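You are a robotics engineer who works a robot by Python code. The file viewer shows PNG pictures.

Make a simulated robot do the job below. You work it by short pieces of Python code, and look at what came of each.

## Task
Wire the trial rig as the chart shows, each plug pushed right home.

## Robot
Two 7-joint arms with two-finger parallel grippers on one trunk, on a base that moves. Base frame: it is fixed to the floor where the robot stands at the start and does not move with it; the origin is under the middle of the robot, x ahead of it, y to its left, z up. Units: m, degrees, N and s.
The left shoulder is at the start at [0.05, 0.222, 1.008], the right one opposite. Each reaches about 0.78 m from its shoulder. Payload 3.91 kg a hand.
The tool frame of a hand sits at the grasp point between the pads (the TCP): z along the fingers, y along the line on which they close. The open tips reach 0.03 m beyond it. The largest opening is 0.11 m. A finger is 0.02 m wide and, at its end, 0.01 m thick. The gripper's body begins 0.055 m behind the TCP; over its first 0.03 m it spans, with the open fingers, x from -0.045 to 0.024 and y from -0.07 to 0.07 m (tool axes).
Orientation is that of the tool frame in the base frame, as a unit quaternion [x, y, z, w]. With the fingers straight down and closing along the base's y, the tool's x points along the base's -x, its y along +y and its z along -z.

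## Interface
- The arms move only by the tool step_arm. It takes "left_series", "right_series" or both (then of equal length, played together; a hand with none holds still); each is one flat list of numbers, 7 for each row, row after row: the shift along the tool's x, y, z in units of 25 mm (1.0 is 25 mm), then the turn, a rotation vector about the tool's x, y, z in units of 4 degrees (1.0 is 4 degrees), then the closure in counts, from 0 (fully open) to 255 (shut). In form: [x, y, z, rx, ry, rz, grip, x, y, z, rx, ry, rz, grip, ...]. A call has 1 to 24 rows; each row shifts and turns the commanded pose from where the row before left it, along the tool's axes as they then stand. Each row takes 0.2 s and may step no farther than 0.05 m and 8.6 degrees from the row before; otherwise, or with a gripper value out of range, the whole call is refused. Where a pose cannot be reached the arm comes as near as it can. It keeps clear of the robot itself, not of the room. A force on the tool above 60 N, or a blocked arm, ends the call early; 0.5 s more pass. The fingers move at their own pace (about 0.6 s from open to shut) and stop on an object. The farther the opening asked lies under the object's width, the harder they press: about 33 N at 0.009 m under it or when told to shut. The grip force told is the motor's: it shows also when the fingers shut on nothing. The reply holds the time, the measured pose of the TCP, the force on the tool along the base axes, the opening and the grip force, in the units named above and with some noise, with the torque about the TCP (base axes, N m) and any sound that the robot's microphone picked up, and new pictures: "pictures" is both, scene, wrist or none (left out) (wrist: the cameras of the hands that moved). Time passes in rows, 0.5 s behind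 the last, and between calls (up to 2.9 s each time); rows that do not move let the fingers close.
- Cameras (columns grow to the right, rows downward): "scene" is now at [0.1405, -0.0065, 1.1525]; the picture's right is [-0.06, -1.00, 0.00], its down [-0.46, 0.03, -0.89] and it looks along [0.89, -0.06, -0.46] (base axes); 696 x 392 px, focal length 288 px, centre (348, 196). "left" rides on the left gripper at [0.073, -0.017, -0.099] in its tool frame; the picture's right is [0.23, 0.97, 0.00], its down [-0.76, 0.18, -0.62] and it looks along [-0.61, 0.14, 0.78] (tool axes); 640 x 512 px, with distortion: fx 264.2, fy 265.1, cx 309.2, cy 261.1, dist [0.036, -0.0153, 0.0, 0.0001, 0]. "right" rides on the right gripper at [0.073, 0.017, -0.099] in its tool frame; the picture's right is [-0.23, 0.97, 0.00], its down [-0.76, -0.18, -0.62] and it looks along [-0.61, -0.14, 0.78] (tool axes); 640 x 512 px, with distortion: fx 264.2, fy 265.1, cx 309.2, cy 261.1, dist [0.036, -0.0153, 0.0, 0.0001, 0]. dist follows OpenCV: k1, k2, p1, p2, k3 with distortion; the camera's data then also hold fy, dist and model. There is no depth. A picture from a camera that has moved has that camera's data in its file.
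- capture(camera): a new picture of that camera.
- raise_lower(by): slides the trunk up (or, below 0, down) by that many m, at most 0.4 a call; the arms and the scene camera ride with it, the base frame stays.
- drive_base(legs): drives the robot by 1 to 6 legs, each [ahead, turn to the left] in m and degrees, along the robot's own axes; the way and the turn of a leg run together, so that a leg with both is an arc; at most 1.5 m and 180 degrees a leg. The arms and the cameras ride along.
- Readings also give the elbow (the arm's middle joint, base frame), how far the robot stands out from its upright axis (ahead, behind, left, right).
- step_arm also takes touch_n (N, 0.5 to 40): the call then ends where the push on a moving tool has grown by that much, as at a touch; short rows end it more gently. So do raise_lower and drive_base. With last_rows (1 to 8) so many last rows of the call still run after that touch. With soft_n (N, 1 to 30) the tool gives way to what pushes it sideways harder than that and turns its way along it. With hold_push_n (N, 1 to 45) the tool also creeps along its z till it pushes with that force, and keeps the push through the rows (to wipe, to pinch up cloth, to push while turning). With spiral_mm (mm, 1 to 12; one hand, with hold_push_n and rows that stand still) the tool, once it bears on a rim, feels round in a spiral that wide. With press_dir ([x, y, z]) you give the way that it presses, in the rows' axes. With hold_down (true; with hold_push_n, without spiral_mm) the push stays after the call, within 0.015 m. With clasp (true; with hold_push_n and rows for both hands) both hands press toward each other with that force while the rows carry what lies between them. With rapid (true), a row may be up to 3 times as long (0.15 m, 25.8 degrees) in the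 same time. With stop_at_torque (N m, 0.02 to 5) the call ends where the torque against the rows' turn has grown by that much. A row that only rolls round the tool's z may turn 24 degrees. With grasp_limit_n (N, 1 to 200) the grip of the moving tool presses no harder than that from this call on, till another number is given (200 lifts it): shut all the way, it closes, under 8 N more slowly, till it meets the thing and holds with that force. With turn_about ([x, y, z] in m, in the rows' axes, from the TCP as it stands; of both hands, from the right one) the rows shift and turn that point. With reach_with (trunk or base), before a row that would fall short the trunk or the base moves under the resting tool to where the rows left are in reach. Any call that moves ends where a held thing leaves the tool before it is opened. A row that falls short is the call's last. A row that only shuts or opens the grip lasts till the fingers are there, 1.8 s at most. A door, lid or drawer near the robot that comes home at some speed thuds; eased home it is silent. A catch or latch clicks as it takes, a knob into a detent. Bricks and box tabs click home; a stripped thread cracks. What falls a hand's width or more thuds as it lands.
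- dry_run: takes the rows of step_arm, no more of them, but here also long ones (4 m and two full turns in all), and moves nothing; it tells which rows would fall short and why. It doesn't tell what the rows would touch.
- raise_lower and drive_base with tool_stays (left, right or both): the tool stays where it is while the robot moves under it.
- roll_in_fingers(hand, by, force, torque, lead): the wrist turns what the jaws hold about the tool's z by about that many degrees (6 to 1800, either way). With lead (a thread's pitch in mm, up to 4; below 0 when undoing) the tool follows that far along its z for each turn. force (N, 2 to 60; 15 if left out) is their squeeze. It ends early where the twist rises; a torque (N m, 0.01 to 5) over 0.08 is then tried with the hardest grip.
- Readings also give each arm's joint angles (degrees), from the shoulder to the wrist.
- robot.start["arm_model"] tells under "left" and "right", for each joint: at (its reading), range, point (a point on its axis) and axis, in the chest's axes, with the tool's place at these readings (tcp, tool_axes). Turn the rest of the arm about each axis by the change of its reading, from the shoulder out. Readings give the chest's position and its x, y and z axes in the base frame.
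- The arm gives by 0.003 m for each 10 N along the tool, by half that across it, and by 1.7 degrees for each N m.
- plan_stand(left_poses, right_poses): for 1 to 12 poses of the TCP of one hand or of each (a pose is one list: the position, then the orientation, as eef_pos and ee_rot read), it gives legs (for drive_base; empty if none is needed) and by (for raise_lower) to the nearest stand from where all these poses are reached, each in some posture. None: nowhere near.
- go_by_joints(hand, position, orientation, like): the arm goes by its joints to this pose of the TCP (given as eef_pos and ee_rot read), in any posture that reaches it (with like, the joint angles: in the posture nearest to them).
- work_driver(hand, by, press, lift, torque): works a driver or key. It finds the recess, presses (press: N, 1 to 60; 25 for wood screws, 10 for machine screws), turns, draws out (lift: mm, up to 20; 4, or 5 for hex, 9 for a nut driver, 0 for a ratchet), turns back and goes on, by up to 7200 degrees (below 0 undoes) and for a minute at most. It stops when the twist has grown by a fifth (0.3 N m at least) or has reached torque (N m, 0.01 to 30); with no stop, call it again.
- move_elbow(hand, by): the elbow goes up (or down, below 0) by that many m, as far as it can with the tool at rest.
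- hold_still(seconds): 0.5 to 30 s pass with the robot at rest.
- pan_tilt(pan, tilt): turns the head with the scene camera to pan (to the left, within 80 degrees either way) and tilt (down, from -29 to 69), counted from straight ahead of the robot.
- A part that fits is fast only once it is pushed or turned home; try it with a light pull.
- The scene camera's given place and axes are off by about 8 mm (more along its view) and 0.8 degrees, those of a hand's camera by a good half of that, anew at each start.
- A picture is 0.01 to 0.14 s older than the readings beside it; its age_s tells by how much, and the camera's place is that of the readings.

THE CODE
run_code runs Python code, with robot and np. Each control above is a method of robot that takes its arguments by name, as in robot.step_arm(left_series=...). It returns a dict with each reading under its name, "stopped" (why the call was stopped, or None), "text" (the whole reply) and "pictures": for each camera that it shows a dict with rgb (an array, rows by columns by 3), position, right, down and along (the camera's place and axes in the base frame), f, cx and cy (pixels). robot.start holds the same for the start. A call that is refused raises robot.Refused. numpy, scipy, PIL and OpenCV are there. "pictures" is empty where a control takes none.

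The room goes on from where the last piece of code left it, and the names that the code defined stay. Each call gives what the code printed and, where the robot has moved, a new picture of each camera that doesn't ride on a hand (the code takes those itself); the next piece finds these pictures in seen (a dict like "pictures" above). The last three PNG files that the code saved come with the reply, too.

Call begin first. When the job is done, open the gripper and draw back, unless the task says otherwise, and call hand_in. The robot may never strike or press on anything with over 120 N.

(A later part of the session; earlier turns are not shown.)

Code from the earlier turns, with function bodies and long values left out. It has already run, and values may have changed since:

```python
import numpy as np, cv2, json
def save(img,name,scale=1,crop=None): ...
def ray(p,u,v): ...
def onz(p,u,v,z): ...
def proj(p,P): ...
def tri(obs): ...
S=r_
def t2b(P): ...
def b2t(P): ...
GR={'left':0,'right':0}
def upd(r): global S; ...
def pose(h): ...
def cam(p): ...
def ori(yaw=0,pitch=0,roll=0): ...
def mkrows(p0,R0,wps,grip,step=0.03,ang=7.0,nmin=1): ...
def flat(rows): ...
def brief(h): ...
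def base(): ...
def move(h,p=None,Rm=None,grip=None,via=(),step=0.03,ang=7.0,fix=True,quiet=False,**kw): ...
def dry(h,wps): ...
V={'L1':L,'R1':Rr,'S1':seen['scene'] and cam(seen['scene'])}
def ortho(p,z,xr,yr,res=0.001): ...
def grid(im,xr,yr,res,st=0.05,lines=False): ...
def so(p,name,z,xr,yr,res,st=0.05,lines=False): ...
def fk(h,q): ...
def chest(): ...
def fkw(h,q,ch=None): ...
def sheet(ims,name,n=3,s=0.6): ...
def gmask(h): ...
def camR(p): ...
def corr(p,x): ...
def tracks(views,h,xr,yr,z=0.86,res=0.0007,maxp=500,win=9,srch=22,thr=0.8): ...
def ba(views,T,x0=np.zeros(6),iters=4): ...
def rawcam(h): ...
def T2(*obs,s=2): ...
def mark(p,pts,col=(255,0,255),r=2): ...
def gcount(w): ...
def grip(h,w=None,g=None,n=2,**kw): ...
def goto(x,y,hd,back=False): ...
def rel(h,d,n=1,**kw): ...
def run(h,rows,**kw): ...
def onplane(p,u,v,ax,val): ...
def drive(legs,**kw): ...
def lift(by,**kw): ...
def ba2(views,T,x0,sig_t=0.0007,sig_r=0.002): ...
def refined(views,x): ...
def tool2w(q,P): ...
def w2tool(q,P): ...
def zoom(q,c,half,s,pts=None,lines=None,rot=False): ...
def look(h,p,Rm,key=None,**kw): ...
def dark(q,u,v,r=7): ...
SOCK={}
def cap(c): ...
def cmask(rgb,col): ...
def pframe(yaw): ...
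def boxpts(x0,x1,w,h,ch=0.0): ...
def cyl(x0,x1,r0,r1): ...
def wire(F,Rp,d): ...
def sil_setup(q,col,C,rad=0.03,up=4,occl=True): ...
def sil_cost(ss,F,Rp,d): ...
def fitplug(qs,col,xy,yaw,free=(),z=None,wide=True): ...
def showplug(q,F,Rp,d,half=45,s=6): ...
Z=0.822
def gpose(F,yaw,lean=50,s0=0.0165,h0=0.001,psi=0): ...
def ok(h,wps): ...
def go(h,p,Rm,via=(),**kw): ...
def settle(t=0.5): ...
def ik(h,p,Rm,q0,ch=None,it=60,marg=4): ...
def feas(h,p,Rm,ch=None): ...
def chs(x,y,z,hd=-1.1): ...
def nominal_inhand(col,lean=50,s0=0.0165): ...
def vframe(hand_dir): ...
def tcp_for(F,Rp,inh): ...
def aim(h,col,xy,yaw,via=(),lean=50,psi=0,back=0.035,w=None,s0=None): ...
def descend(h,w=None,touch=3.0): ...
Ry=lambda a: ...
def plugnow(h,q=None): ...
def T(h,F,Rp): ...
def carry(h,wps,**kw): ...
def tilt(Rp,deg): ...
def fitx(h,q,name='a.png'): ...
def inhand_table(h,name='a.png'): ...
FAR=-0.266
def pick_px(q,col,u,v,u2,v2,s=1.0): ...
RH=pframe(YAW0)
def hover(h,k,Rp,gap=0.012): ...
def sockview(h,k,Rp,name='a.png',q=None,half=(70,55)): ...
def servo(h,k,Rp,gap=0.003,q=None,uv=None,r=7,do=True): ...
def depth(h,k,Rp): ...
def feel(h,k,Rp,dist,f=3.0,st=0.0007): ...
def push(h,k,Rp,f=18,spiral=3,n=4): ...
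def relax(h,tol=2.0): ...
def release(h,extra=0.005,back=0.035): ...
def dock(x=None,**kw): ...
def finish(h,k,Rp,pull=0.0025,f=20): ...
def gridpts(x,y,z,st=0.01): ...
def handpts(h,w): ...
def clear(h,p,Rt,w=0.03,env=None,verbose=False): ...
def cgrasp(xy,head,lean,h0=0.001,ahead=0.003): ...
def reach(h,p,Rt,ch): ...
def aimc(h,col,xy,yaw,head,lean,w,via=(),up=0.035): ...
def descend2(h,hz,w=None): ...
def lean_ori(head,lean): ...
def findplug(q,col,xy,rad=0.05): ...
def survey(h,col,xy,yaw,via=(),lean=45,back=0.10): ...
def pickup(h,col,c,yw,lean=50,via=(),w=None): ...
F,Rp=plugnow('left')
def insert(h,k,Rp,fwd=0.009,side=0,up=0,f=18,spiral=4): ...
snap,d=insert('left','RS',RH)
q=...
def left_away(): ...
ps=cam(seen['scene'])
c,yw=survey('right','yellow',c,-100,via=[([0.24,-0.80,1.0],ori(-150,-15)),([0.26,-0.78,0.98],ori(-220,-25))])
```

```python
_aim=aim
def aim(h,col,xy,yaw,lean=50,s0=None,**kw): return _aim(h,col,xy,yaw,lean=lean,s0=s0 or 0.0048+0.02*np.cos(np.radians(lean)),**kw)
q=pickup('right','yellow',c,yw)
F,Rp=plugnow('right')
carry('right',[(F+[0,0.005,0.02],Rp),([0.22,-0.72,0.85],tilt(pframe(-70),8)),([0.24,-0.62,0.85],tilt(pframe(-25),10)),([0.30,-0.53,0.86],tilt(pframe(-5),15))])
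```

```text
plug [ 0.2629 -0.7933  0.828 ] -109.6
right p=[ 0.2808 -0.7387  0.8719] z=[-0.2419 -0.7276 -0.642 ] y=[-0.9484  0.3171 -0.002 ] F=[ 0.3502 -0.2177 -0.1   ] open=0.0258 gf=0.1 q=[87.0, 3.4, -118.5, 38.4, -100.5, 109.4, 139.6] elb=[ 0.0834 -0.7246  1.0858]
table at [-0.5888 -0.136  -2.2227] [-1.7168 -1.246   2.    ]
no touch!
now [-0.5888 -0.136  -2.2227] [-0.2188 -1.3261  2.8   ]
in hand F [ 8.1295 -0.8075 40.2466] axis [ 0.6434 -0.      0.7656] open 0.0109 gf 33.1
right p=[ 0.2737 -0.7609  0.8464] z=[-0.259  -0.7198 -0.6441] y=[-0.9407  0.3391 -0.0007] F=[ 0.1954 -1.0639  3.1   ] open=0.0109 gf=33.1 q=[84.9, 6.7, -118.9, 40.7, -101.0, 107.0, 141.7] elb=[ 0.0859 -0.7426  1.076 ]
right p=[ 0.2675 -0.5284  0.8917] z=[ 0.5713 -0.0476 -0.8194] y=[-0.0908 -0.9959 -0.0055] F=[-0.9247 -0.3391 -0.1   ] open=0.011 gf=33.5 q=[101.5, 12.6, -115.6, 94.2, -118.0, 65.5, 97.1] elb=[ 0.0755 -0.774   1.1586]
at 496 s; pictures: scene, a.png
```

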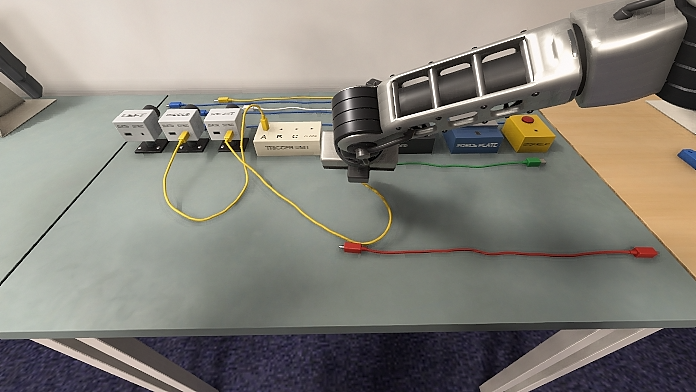

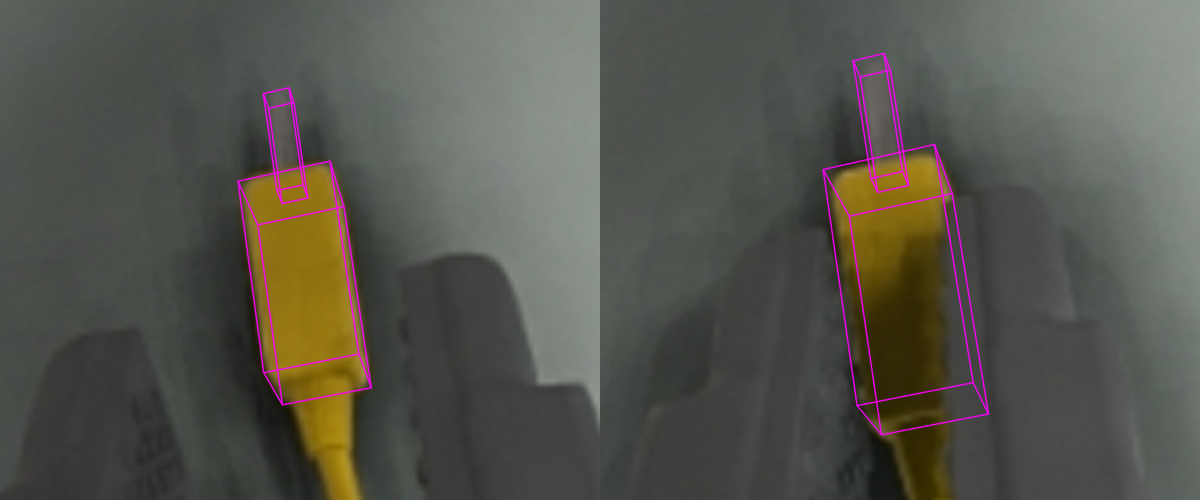

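```python
dock(tool_stays='right')
RV=vframe(-100)
carry('right',[([0.33,-0.50,0.89],tilt(pframe(-35),40)),([0.37,-0.44,0.92],tilt(pframe(-75),75)),([0.41,-0.385,0.915],RV),hover('right','B',RV)],fix=True)
q=sockview('right','B',RV); e=servo('right','B',RV,0.012,q=q,do=False); depth('right','B',RV)
```

```text
base [-0.152  -0.4977] -1.2 1.1105 dt 2.8 []
base [-0.1321 -0.4995] -1.3 1.1113 dt 0.9 []
right p=[ 0.4329 -0.3825  0.9242] z=[ 0.126   0.6305 -0.7659] y=[-0.9806  0.1962  0.0002] F=[ 0.4309  0.4175 -0.4   ] open=0.0109 gf=32.7 q=[83.1, 0.2, -85.4, 51.3, -75.9, 55.1, 143.7] elb=[ 0.2092 -0.7066  1.08  ]
hole-map [0.     0.398  0.0174]  shift(axis,side,up) [ 1.1152  0.0567 -0.967 ]  tilt [0. 0. 0.]
tip rel socket [-12.2   1.2   0.3] force [0.4 0.1 0.1] M [ 0.03  0.01 -0.01] open 0.0109
at 506 s; pictures: scene, a.png
```

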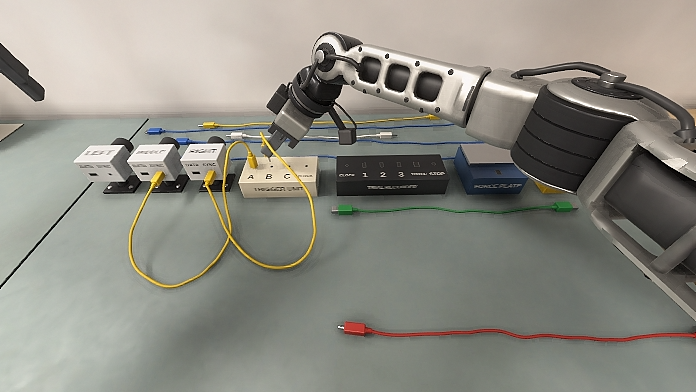

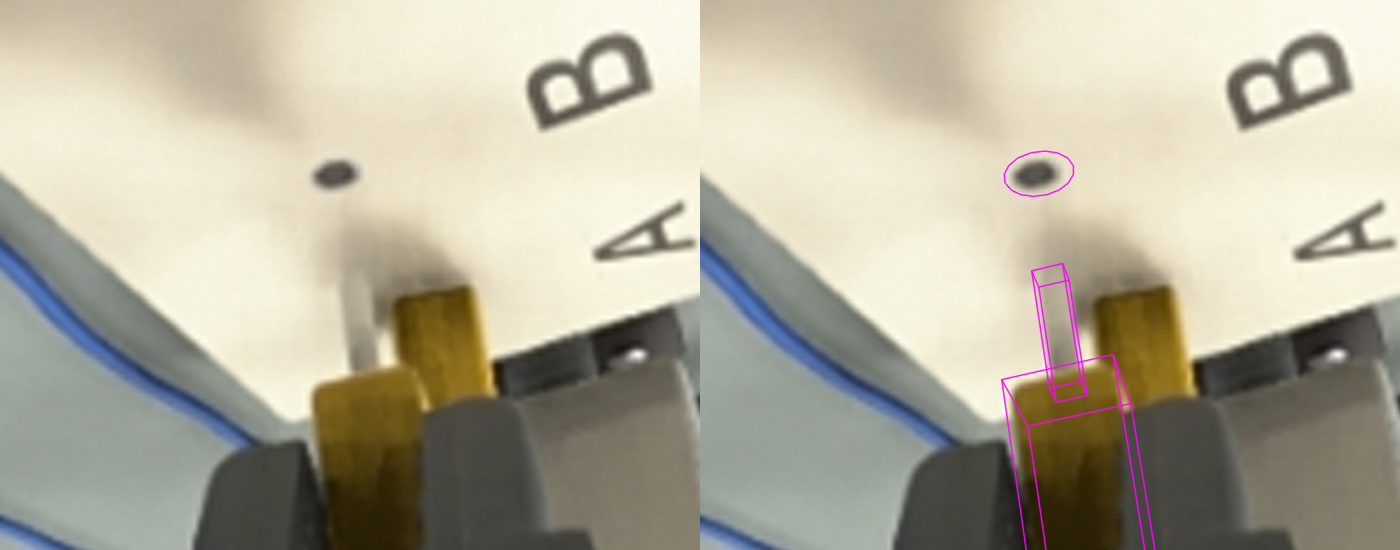

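```python
snap,d=insert('right','B',RV)
if snap and d>0.012:
    q=finish('right','B',RV); save(zoom(q,(310,180),(130,110),3),'b.png')
```

```text
tip rel socket [-5.   0.1  1.6] force [0.5 0.3 0.4] M [-0.01  0.02  0.01] open 0.0109
  !! stopped in row 4 (right hand): it sank and bears again, or is held from two sides; the commanded pose is now the measured one ['the right tool went since the first touch: [0.0007, -0.0018, -0.013]', 'heard: snap']
stopped in row 4 (right hand): it sank and bears again, or is held from two sides; the commanded pose is now the measured one
tip rel socket [14.3 -0.4  0.1] force [-6.  -0.5  1.6] M [-0.04 -0.09 -0.04] open 0.0109
tip rel socket [14.3 -0.5  0.2] force [-2.  -2.3  1.5] M [-0.04 -0.06 -0.05] open 0.0109
tip rel socket [14.3 -0.5  0.2] force [-2.  -2.3  1.5] M [-0.04 -0.06 -0.05] open 0.0109
pull: tip rel socket [14.2 -0.4  0. ] force [ 2.9 -0.6  0.5] M [-0.01 -0.07 -0.  ] open 0.0109
tip rel socket [12.6  1.3 -0. ] force [-14.7  -3.6   6.2] M [-0.06  0.13 -0.14] open 0.0109
press: tip rel socket [12.6  1.3 -0.1] force [-18.2  -2.7   6.7] M [-0.07  0.1  -0.05] open 0.0109
relaxed [1.  2.2 6.1]
open 0.0168 [0.  0.1 0.3]
at 523 s; pictures: scene, a.png, b.png
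```

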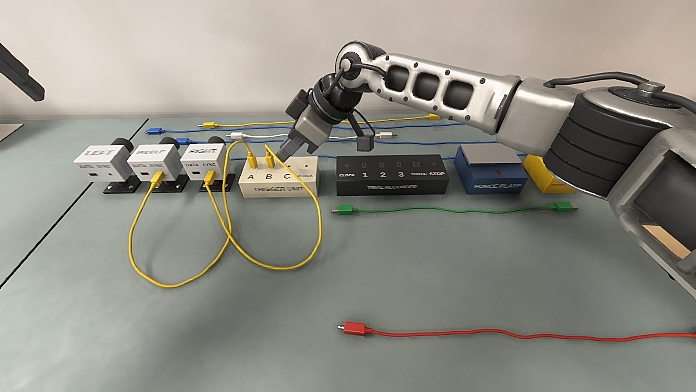

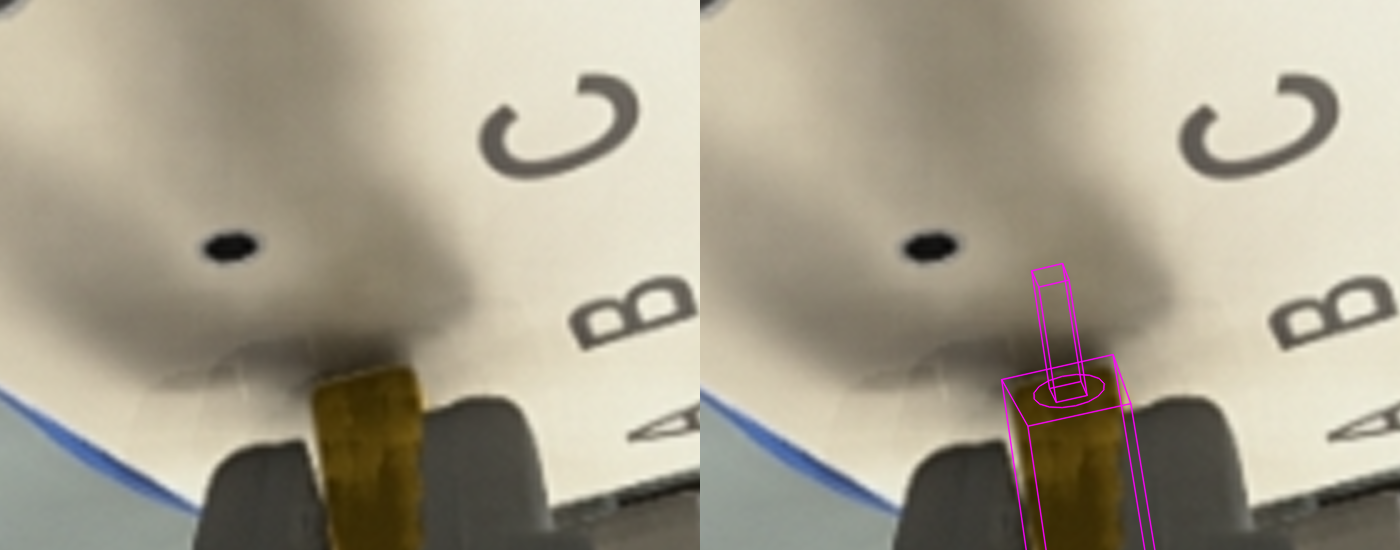

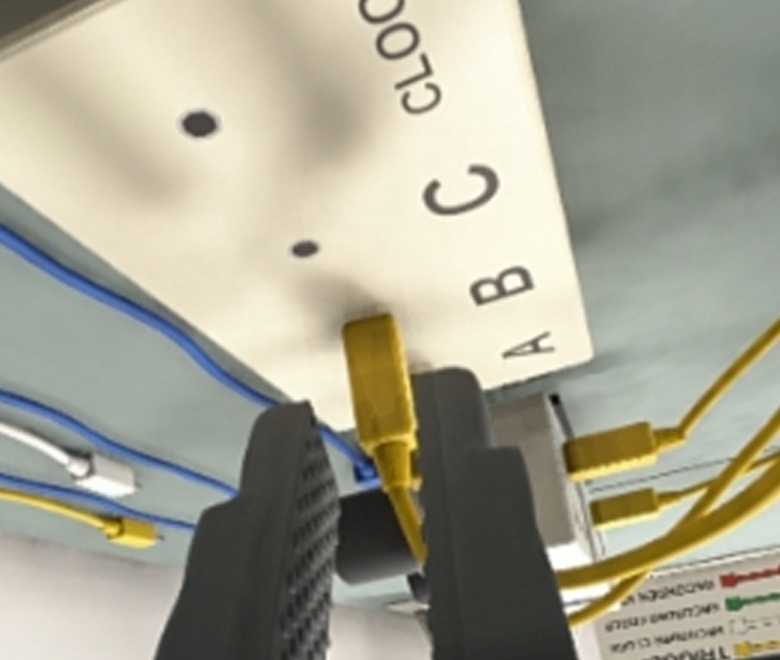

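```python
p_,R_=pose('right'); go('right',p_+[0,-0.07,0.07],R_,fix=False,quiet=True,step=0.02)
go('right',[0.42,-0.66,1.0],ori(-180,-30),fix=False,quiet=True)
for i in range(2):
    if lift(-0.056,tool_stays='both')['stopped']: break
GR['right']=255
p,Rt=gpose([0.668,-0.695,Z],0,55,s0=0,h0=0.02); print(p,reach('right',p,Rt,chest()),clear('right',p-[0,0,0.02],Rt,0.0,verbose=True))
pe=p-[0.09,0,0.02]; print(clear('right',pe,Rt,0.0,verbose=True))
for ln in (50,45,40): print(ln,clear('right',*gpose([0.57,-0.695,Z],0,ln,s0=0,h0=0.0),0.0))
go('right',p+[-0.03,0,0.03],Rt,fix=False); settle(); q=cap('right'); V['rear']=q
xr,yr=(0.54,0.71),(-0.90,-0.55); so(q,'a.png',Z+0.003,xr,yr,0.0003,0.025)
```

```text
chest z 1.0559 [-0.1328 -0.4995] []
chest z 0.9982 [-0.1328 -0.4995] []
[ 0.6496 -0.695   0.8671] 0.5835800731964025 [(0.0155, 'finger', 'wall'), (0.0198, 'body', 'table'), (0.0442, 'wrist', 'rec')]
[(-0.0079, 'body', 'plate'), (-0.0029, 'body', 'rec'), (0.0163, 'wrist', 'rec')]
50 (-0.0045, 'body', 'plate')
45 (-0.0006, 'body', 'plate')
40 (0.0086, 'body', 'plate')
right p=[ 0.6192 -0.6922  0.898 ] z=[ 0.8208  0.0005 -0.5711] y=[-0.0003 -1.     -0.0015] F=[0.0851 0.918  0.1   ] open=0.0001 gf=26.0 q=[92.5, 18.8, -94.7, 47.0, -119.2, 41.9, 42.6] elb=[ 0.1987 -0.8058  1.0092]
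at 534 s; pictures: scene, a.png
```

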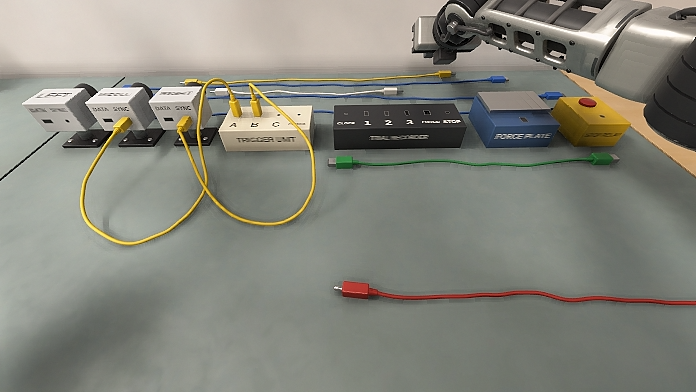

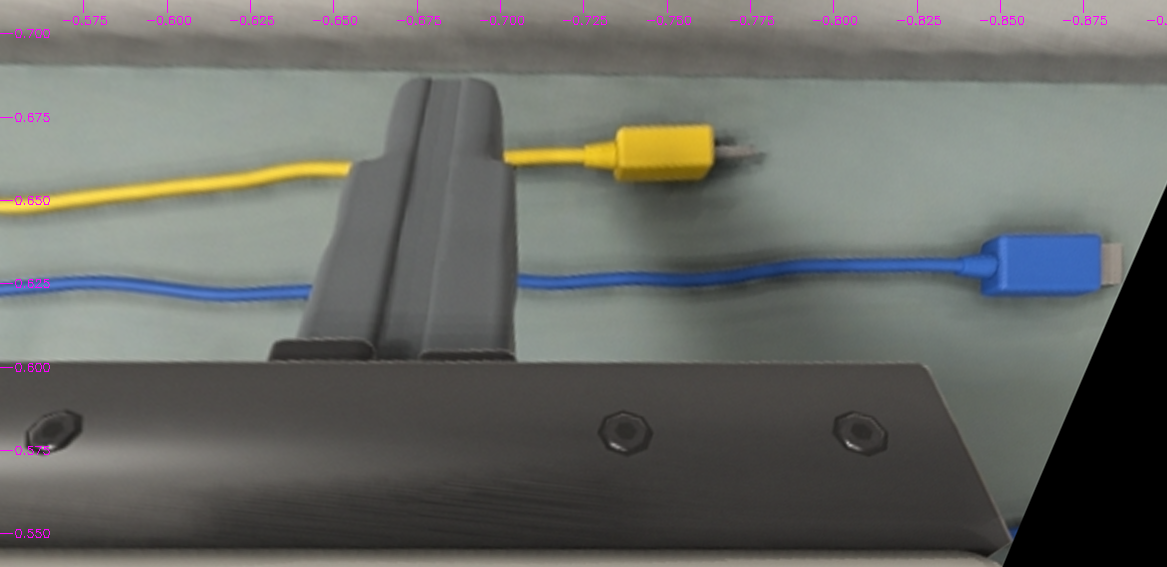

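```python
def rk(x,lean,h0,y=-0.695,head=0): return gpose([x,y,Z],head,lean,s0=0,h0=h0)
p,Rt=rk(0.671,57,0.012); print(reach('right',p,Rt,chest()))
go('right',p,Rt,fix=True,step=0.01,touch_n=4)
r=rel('right',[0,0,-0.018],n=18,touch_n=3); settle(); p1,R1=pose('right'); ap=p1+R1@[-0.01,0,0.0295]; print('apex',ap,S['right_mean force'])
q=cap('right'); so(q,'a.png',Z+0.003,(0.6,0.71),(-0.80,-0.6),0.0002,0.025)
```

```text
0.5827184888448781
right p=[ 0.6521 -0.6956  0.857 ] z=[ 0.8392 -0.0066 -0.5438] y=[-0.0042 -1.      0.0056] F=[0.2873 0.2784 0.5   ] open=0.0001 gf=25.4 q=[86.3, 6.1, -90.8, 20.1, -111.4, 31.5, 25.3] elb=[ 0.2096 -0.7393  0.9781]
  !! stopped in row 16 (right hand): the force on the tool changed by as much as was asked; the commanded pose now lies on the row's line, as far along as the tool got []
apex [ 0.6722 -0.6958  0.8208] [0.12, -0.37, 0.51]
at 541 s; pictures: scene, a.png
```

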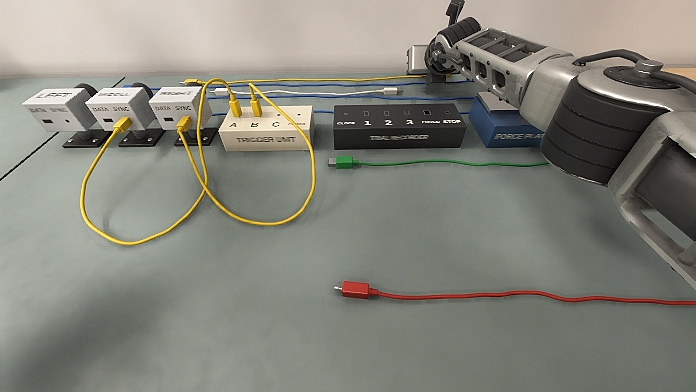

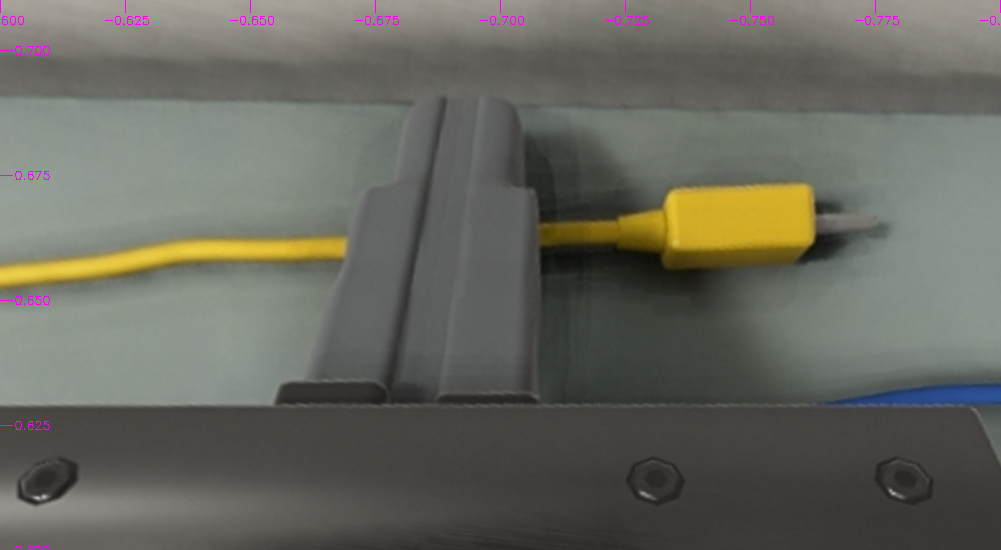

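```python
h0=ap[2]-Z+0.0006
r=move('right',*rk(0.632,52,h0),step=0.004,ang=1.5,fix=False,touch_n=10)
q=cap('right'); so(q,'a.png',Z+0.003,(0.56,0.70),(-0.85,-0.58),0.0003,0.025)
if not r['stopped']:
    r=move('right',*rk(0.585,40,h0),step=0.004,ang=1.5,fix=False,touch_n=10)
    q=cap('right'); so(q,'b.png',Z+0.003,(0.54,0.70),(-0.85,-0.58),0.0003,0.025)
```

```text
right p=[ 0.6145 -0.6972  0.8479] z=[ 0.786  -0.0016 -0.6182] y=[ 0.001  -1.      0.0038] F=[ 0.5701  0.2739 -0.6   ] open=0.0001 gf=25.9 q=[88.5, 18.3, -95.3, 45.4, -119.0, 40.6, 41.9] elb=[ 0.201  -0.8019  0.9919]
right p=[ 0.5735 -0.6927  0.8497] z=[ 0.6477 -0.0004 -0.7619] y=[ 0.0016 -1.      0.0019] F=[ 0.2784 -0.2873 -0.2   ] open=0.0001 gf=25.8 q=[91.2, 22.1, -93.9, 53.8, -110.9, 54.0, 38.5] elb=[ 0.1928 -0.8236  1.0021]
at 546 s; pictures: scene, a.png, b.png
```

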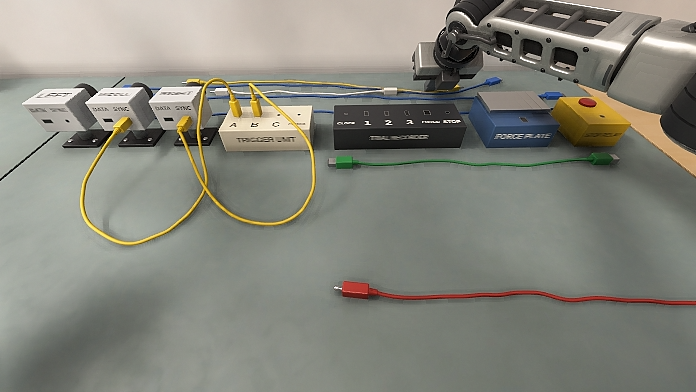

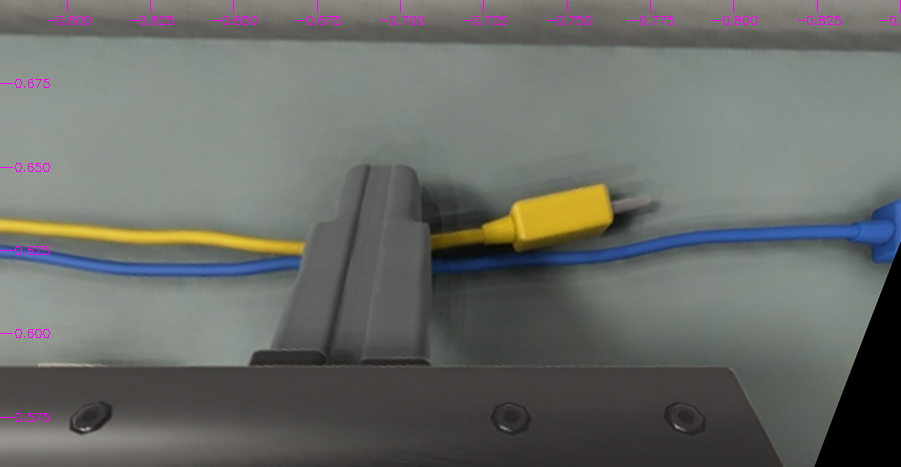

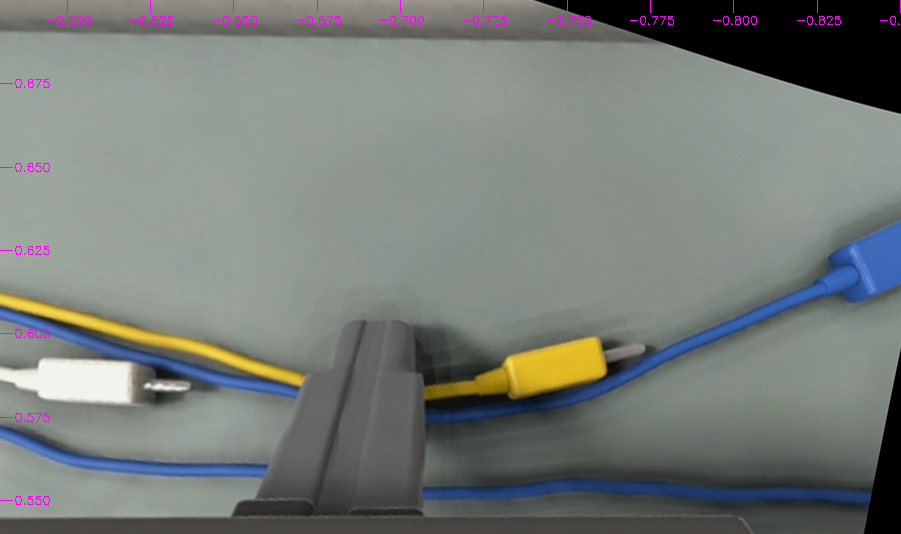

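```python
rel('right',[0.006,0,0.0],n=2); rel('right',[0,0,0.04],n=4)
for head in (-50,-45,-40,-35):
    for ln in (35,40,45):
        p,Rt=cgrasp((0.588,-0.746),head,ln,h0=0.004); print(head,ln,round(reach('right',p,Rt,chest()),3),clear('right',p,Rt,0.03))
q=aimc('right','yellow',(0.588,-0.746),-77,-43,40,0.030)
```

```text
-50 35 0.603 (0.0168, 'body', 'plate')
-50 40 0.594 (0.0165, 'body', 'plate')
-50 45 0.587 (0.0165, 'body', 'plate')
-45 35 0.594 (0.0108, 'body', 'plate')
-45 40 0.584 (0.0092, 'body', 'plate')
-45 45 0.576 (0.0096, 'body', 'plate')
-40 35 0.587 (0.0101, 'body', 'plate')
-40 40 0.575 (0.0043, 'body', 'plate')
-40 45 0.566 (0.0032, 'body', 'plate')
-35 35 0.58 (0.0107, 'body', 'plate')
-35 40 0.567 (0.0042, 'body', 'plate')
-35 45 0.556 (-0.0016, 'body', 'plate')
right p=[ 0.561  -0.7198  0.8774] z=[ 0.4707 -0.4355 -0.7673] y=[-0.6846 -0.7289 -0.0064] F=[ 0.137 -0.285 -0.3  ] open=0.0304 gf=0.0 q=[95.2, 8.7, -98.6, 38.2, -119.1, 77.0, 75.8] elb=[ 0.205  -0.7543  1.0219]
centre [ 0.5881 -0.7464] -85.8
at 550 s; pictures: scene, a.png
```

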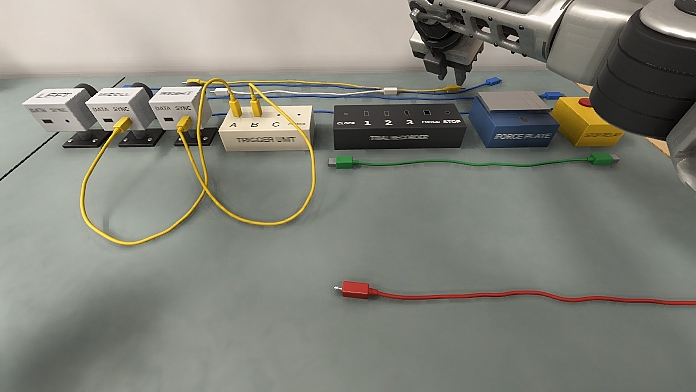

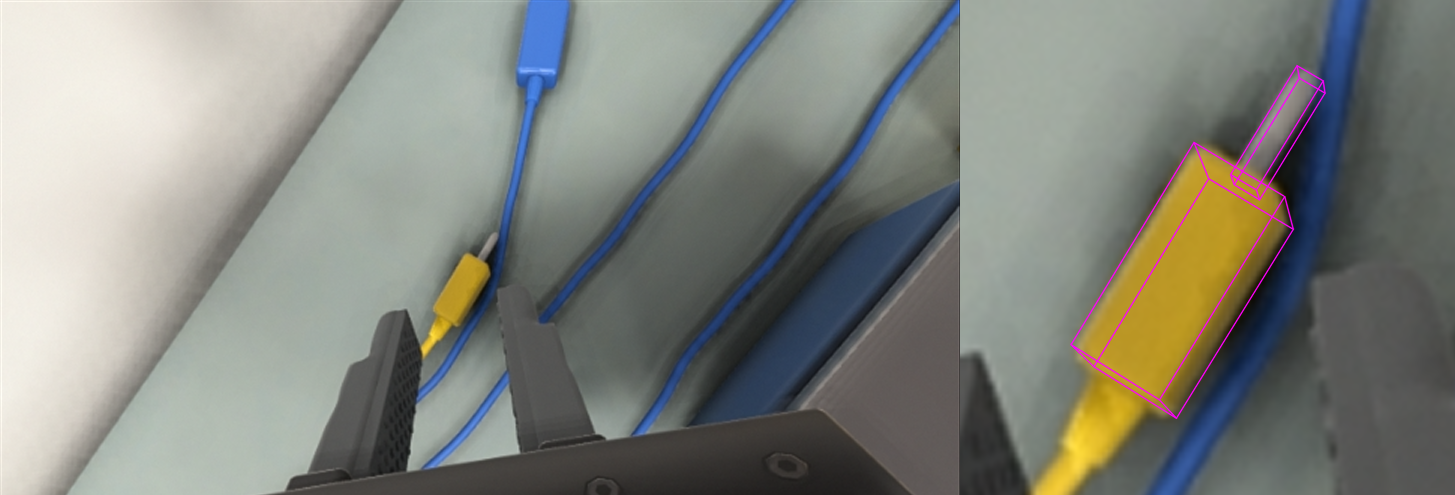

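```python
descend2('right',0.003,w=0.033)
q0=cap('right')
grip('right',0.0,n=4); settle(); q=cap('right'); print(brief('right'))
save(np.hstack([zoom(q0,(305,215),(70,60),5),zoom(q,(305,215),(70,60),5)]),'a.png')
```

```text
at [0.356  0.0665 2.5738] [-0.1655  0.2713  0.05  ]
right p=[ 0.5763 -0.7353  0.8557] z=[ 0.4745 -0.4363 -0.7645] y=[-0.6805 -0.7327 -0.0042] F=[0.7092 0.1303 2.3   ] open=0.0108 gf=33.3 q=[91.9, 4.0, -98.5, 24.9, -118.7, 71.0, 69.3] elb=[ 0.2075 -0.7312  1.0047]
at 556 s; pictures: scene, a.png
```

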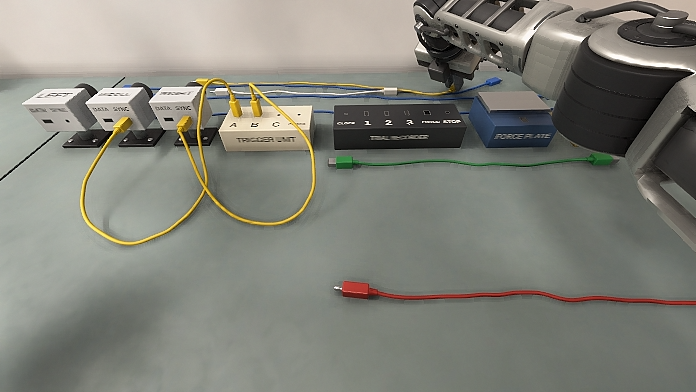

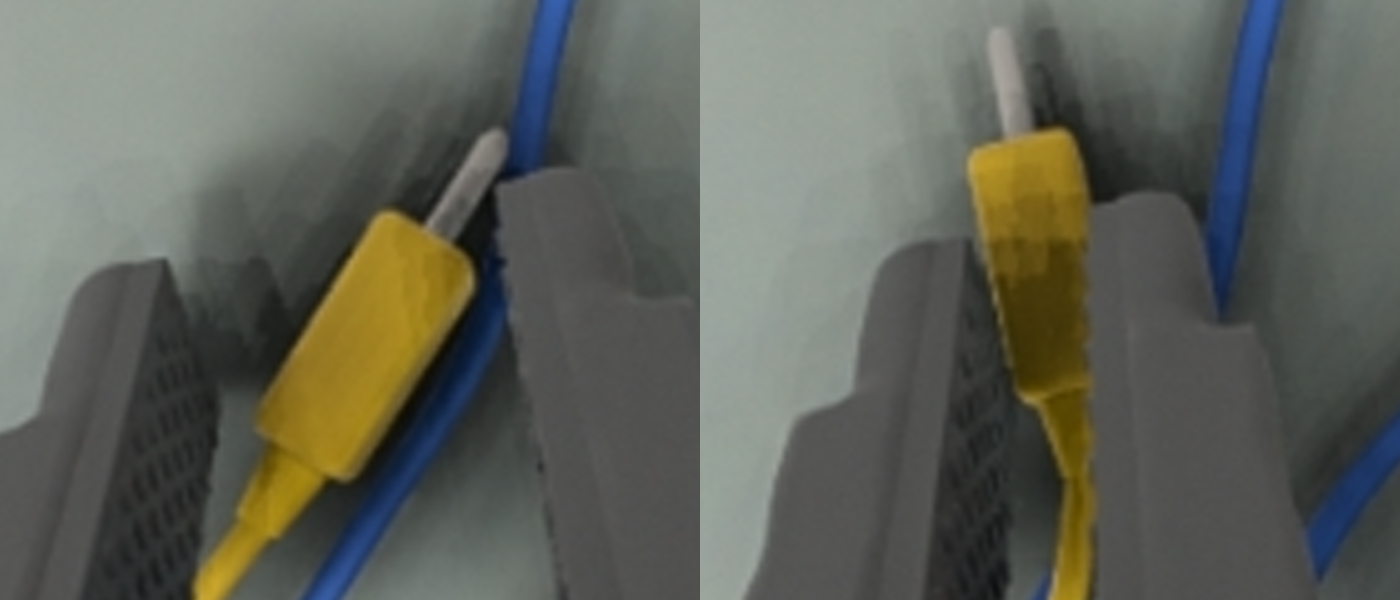

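```python
p0,R0=pose('right')
go('right',p0+[-0.005,0,0.04],R0,fix=False,quiet=True,step=0.008); settle()
q=cap('right'); save(q,'a.png',2,(0,0,640,340)); print(brief('right'))
```

```text
right p=[ 0.5727 -0.7354  0.8952] z=[ 0.4719 -0.439  -0.7645] y=[-0.6815 -0.7318 -0.0004] F=[0.8551 0.4109 0.7   ] open=0.0108 gf=33.0 q=[96.0, 6.1, -97.7, 29.2, -117.8, 75.2, 68.9] elb=[ 0.2084 -0.7373  1.0293]
at 558 s; pictures: scene, a.png
```

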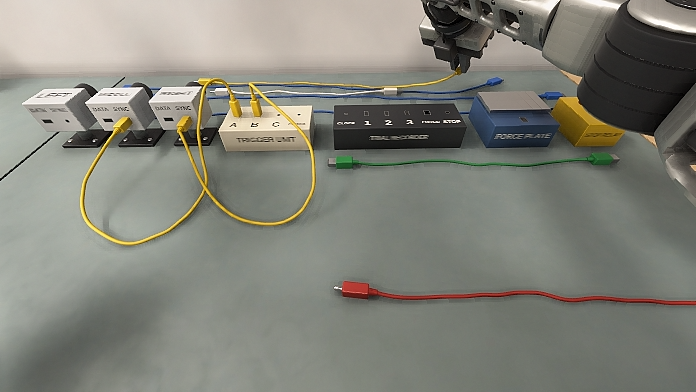

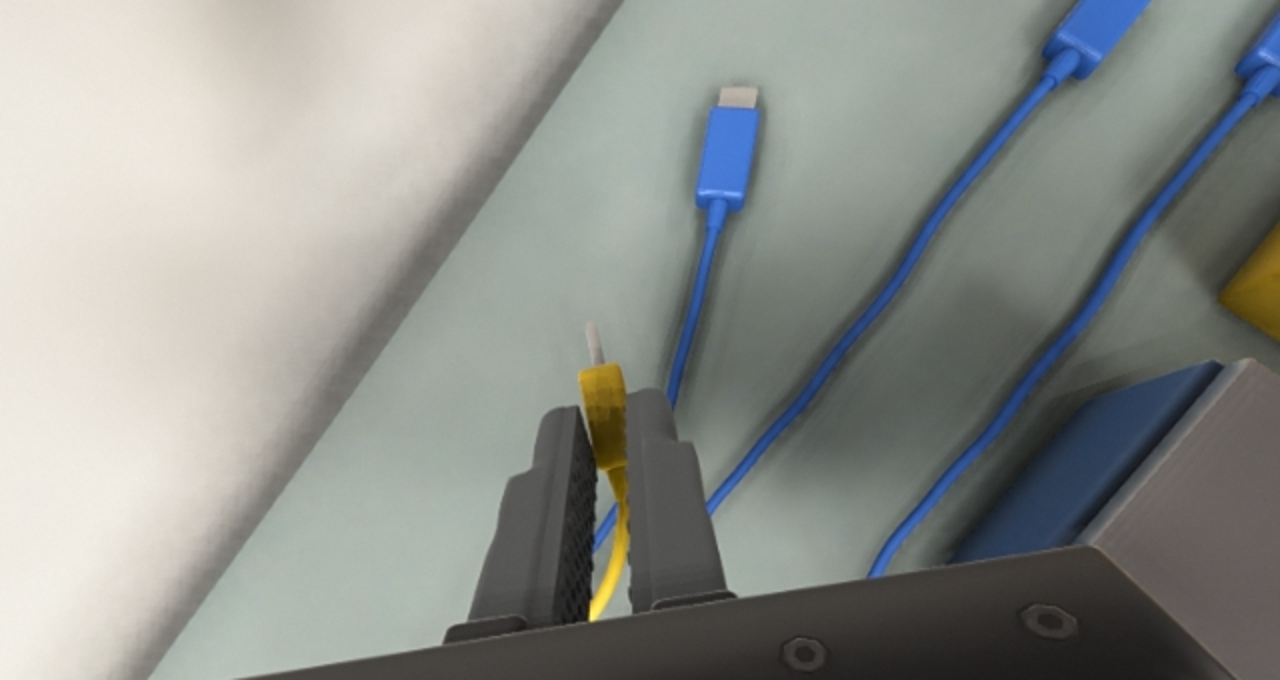

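```python
go('right',[0.59,-0.74,1.0],lean_ori(-35,65),fix=False,quiet=True,step=0.02,ang=4)
lift(0.2)
go('right',[0.58,-0.68,1.42],lean_ori(-20,100),via=[([0.59,-0.70,1.3],lean_ori(-25,85))],fix=False,step=0.012,ang=3)
upd(robot.pan_tilt(pan=0,tilt=25)); settle(1.0)
```

```text
chest z 1.2 [-0.1327 -0.4995] []
right p=[ 0.5792 -0.6786  1.4192] z=[ 0.9242 -0.3392  0.1756] y=[-0.344  -0.939  -0.0032] F=[-0.0718 -0.0696 -1.    ] open=0.0108 gf=33.3 q=[121.7, 12.4, -113.7, 55.6, -154.6, 56.8, 90.3] elb=[ 0.1635 -0.7702  1.3481]
at 570 s; pictures: scene
```

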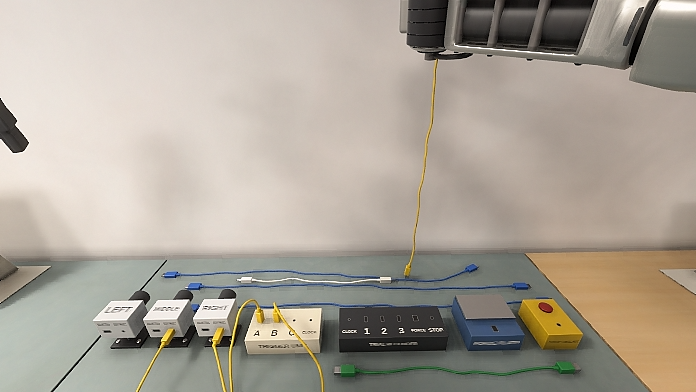

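```python
go('right',[0.56,-0.70,1.48],lean_ori(-10,100),fix=False,step=0.012,ang=3,quiet=True)
dock(FAR)
go('right',[0.28,-0.86,1.44],lean_ori(15,90),via=[([0.36,-0.78,1.48],lean_ori(5,95))],fix=False,step=0.010,ang=3)
upd(robot.pan_tilt(pan=-20,tilt=40)); settle(2.0)
```

```text
base [-0.2661 -0.4953] -1.3 1.1999 dt 1.8 []
right p=[ 0.2788 -0.8604  1.4396] z=[0.9663 0.2574 0.0014] y=[ 0.2574 -0.9663 -0.0024] F=[ 0.2199  0.4916 -0.2   ] open=0.0108 gf=32.9 q=[144.2, 67.4, -113.4, 90.1, -85.3, 27.8, 14.2] elb=[-0.1453 -0.9872  1.302 ]
at 582 s; pictures: scene
```

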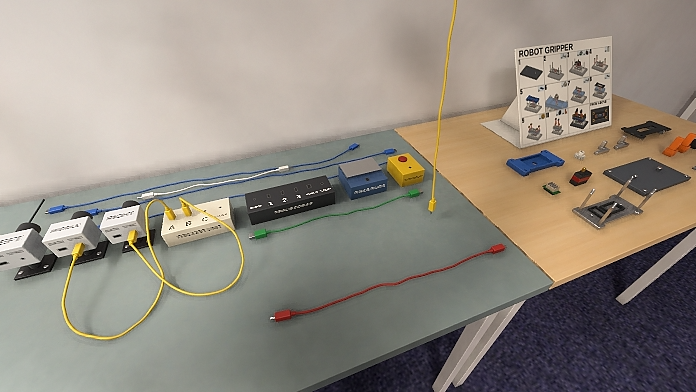

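```python
ps=cam(seen['scene']); print([onplane(ps,432,213,0,x) for x in (0.24,0.26,0.28)])
zt=1.44-(onplane(ps,432,213,0,0.26)[2]-Z); print('touch at',zt)
go('right',[0.28,-0.91,zt+0.012],lean_ori(15,90),fix=False,step=0.008,quiet=True)
arc=[([0.275,-0.82,zt-0.015],lean_ori(20,86)),([0.265,-0.72,zt-0.06],lean_ori(28,80)),([0.25,-0.61,zt-0.14],lean_ori(36,72)),([0.22,-0.50,zt-0.26],lean_ori(45,62)),([0.18,-0.41,zt-0.40],lean_ori(52,50))]
go('right',[0.15,-0.36,0.90],lean_ori(55,40),via=arc,fix=False,step=0.015,ang=3)
upd(robot.pan_tilt(pan=0,tilt=50))
```

```text
[array([ 0.24  , -0.8863,  0.8646]), array([ 0.26  , -0.905 ,  0.8405]), array([ 0.28  , -0.9237,  0.8165])]
touch at 1.4214717763655729
right p=[ 0.1493 -0.3574  0.899 ] z=[ 0.3703  0.5271 -0.7649] y=[ 0.8194 -0.5732  0.0018] F=[-0.2088  0.2154  0.5   ] open=0.0107 gf=33.0 q=[90.3, -0.3, -120.4, 94.2, -137.1, 34.9, 70.8] elb=[ 0.0739 -0.7094  1.1919]
at 601 s; pictures: scene
```

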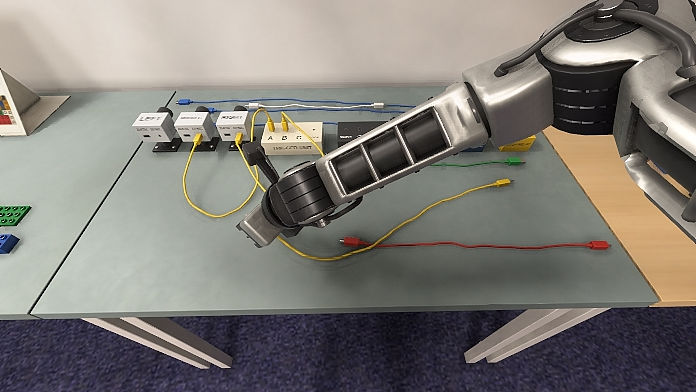

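```python
R_=lean_ori(60,40)
go('right',[0.14,-0.325,0.862],R_,fix=False,step=0.01,quiet=True)
r=rel('right',[0,0,-0.010],n=8,touch_n=3); print(pose('right')[0])
grip('right',0.03,n=3)
go('right',[0.14,-0.36,0.96],R_,fix=False,quiet=True); q=cap('right'); save(q,'a.png',1.5,(0,0,640,340))
go('right',[0.22,-0.70,1.02],ori(-190,-20),fix=False,quiet=True)
lift(-0.09,tool_stays='right')
```

```text
!! stopped in row 8 (right hand): the force on the tool changed by as much as was asked; the commanded pose now lies on the row's line, as far along as the tool got []
[ 0.138  -0.3242  0.8562]
chest z 1.1121 [-0.2665 -0.4952] []
at 612 s; pictures: scene, a.png
```

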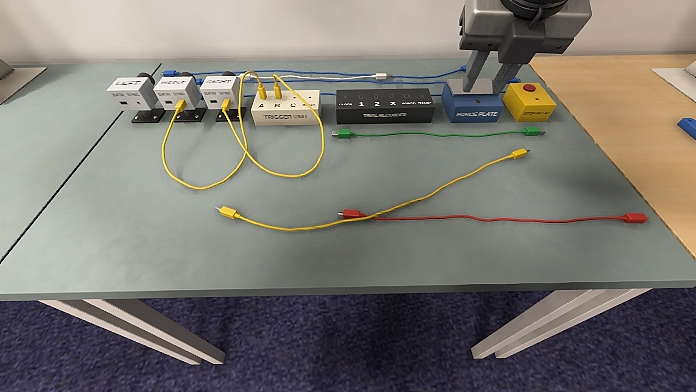

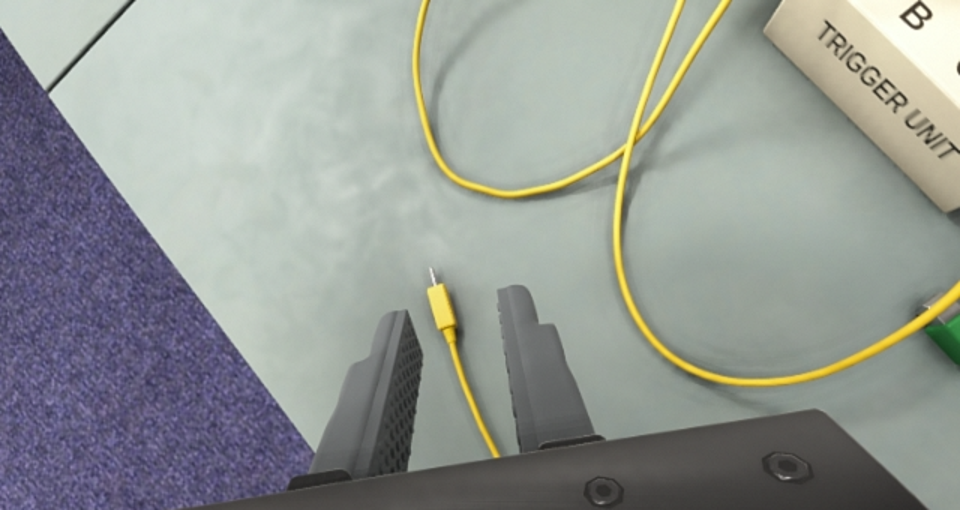

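```python
cl,ywl=findplug(q,'yellow',np.array([0.148,-0.31])); print(cl,ywl)
ps=cam(seen['scene']); c=onz(ps,519,153,Z)[:2]-[0.015,-0.008]
c,yw=survey('right','yellow',c,-65)
q=pickup('right','yellow',c,yw)
F,Rp=plugnow('right'); carry('right',[(F+[0,0.01,0.02],Rp)],quiet=True)
cl,ywl=survey('left','yellow',cl,ywl,via=[([0.14,-0.25,1.02],ori(225,-30))])
```

```text
[ 0.1498 -0.3066] 67.3827078722601
survey [ 0.2716 -0.8483] -71.8
plug [ 0.2742 -0.8603  0.828 ] -72.2
right p=[ 0.2557 -0.8022  0.8722] z=[ 0.2423 -0.7233 -0.6466] y=[-0.9482 -0.3175 -0.0002] F=[-0.211  0.074 -0.1  ] open=0.0256 gf=0.0 q=[99.4, 27.6, -127.2, 87.2, -117.6, 91.0, 135.2] elb=[ 0.0435 -0.8473  1.1449]
  !! stopped in row 12 (right hand): the force on the tool changed by as much as was asked; the commanded pose now lies on the row's line, as far along as the tool got []
table at [ 1.1999 -0.5139 -1.3227] [-0.1999  0.7811  0.8   ]
now [ 0.1183 -1.8406 -0.2227] [-0.4352  0.2049  0.32  ]
in hand F [ 6.2129 -1.7289 38.0705] axis [ 0.6415 -0.      0.7671] open 0.0106 gf 32.6
right p=[ 0.264  -0.8299  0.8484] z=[ 0.2317 -0.7316 -0.6412] y=[-0.9525 -0.3044  0.0031] F=[ 0.2088 -0.2154 -0.4   ] open=0.0106 gf=32.6 q=[95.3, 29.8, -126.0, 83.1, -121.7, 88.9, 132.7] elb=[ 0.042  -0.8589  1.1216]
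survey [ 0.1491 -0.3038] 67.9
at 629 s; pictures: scene, a.png, b.png
```

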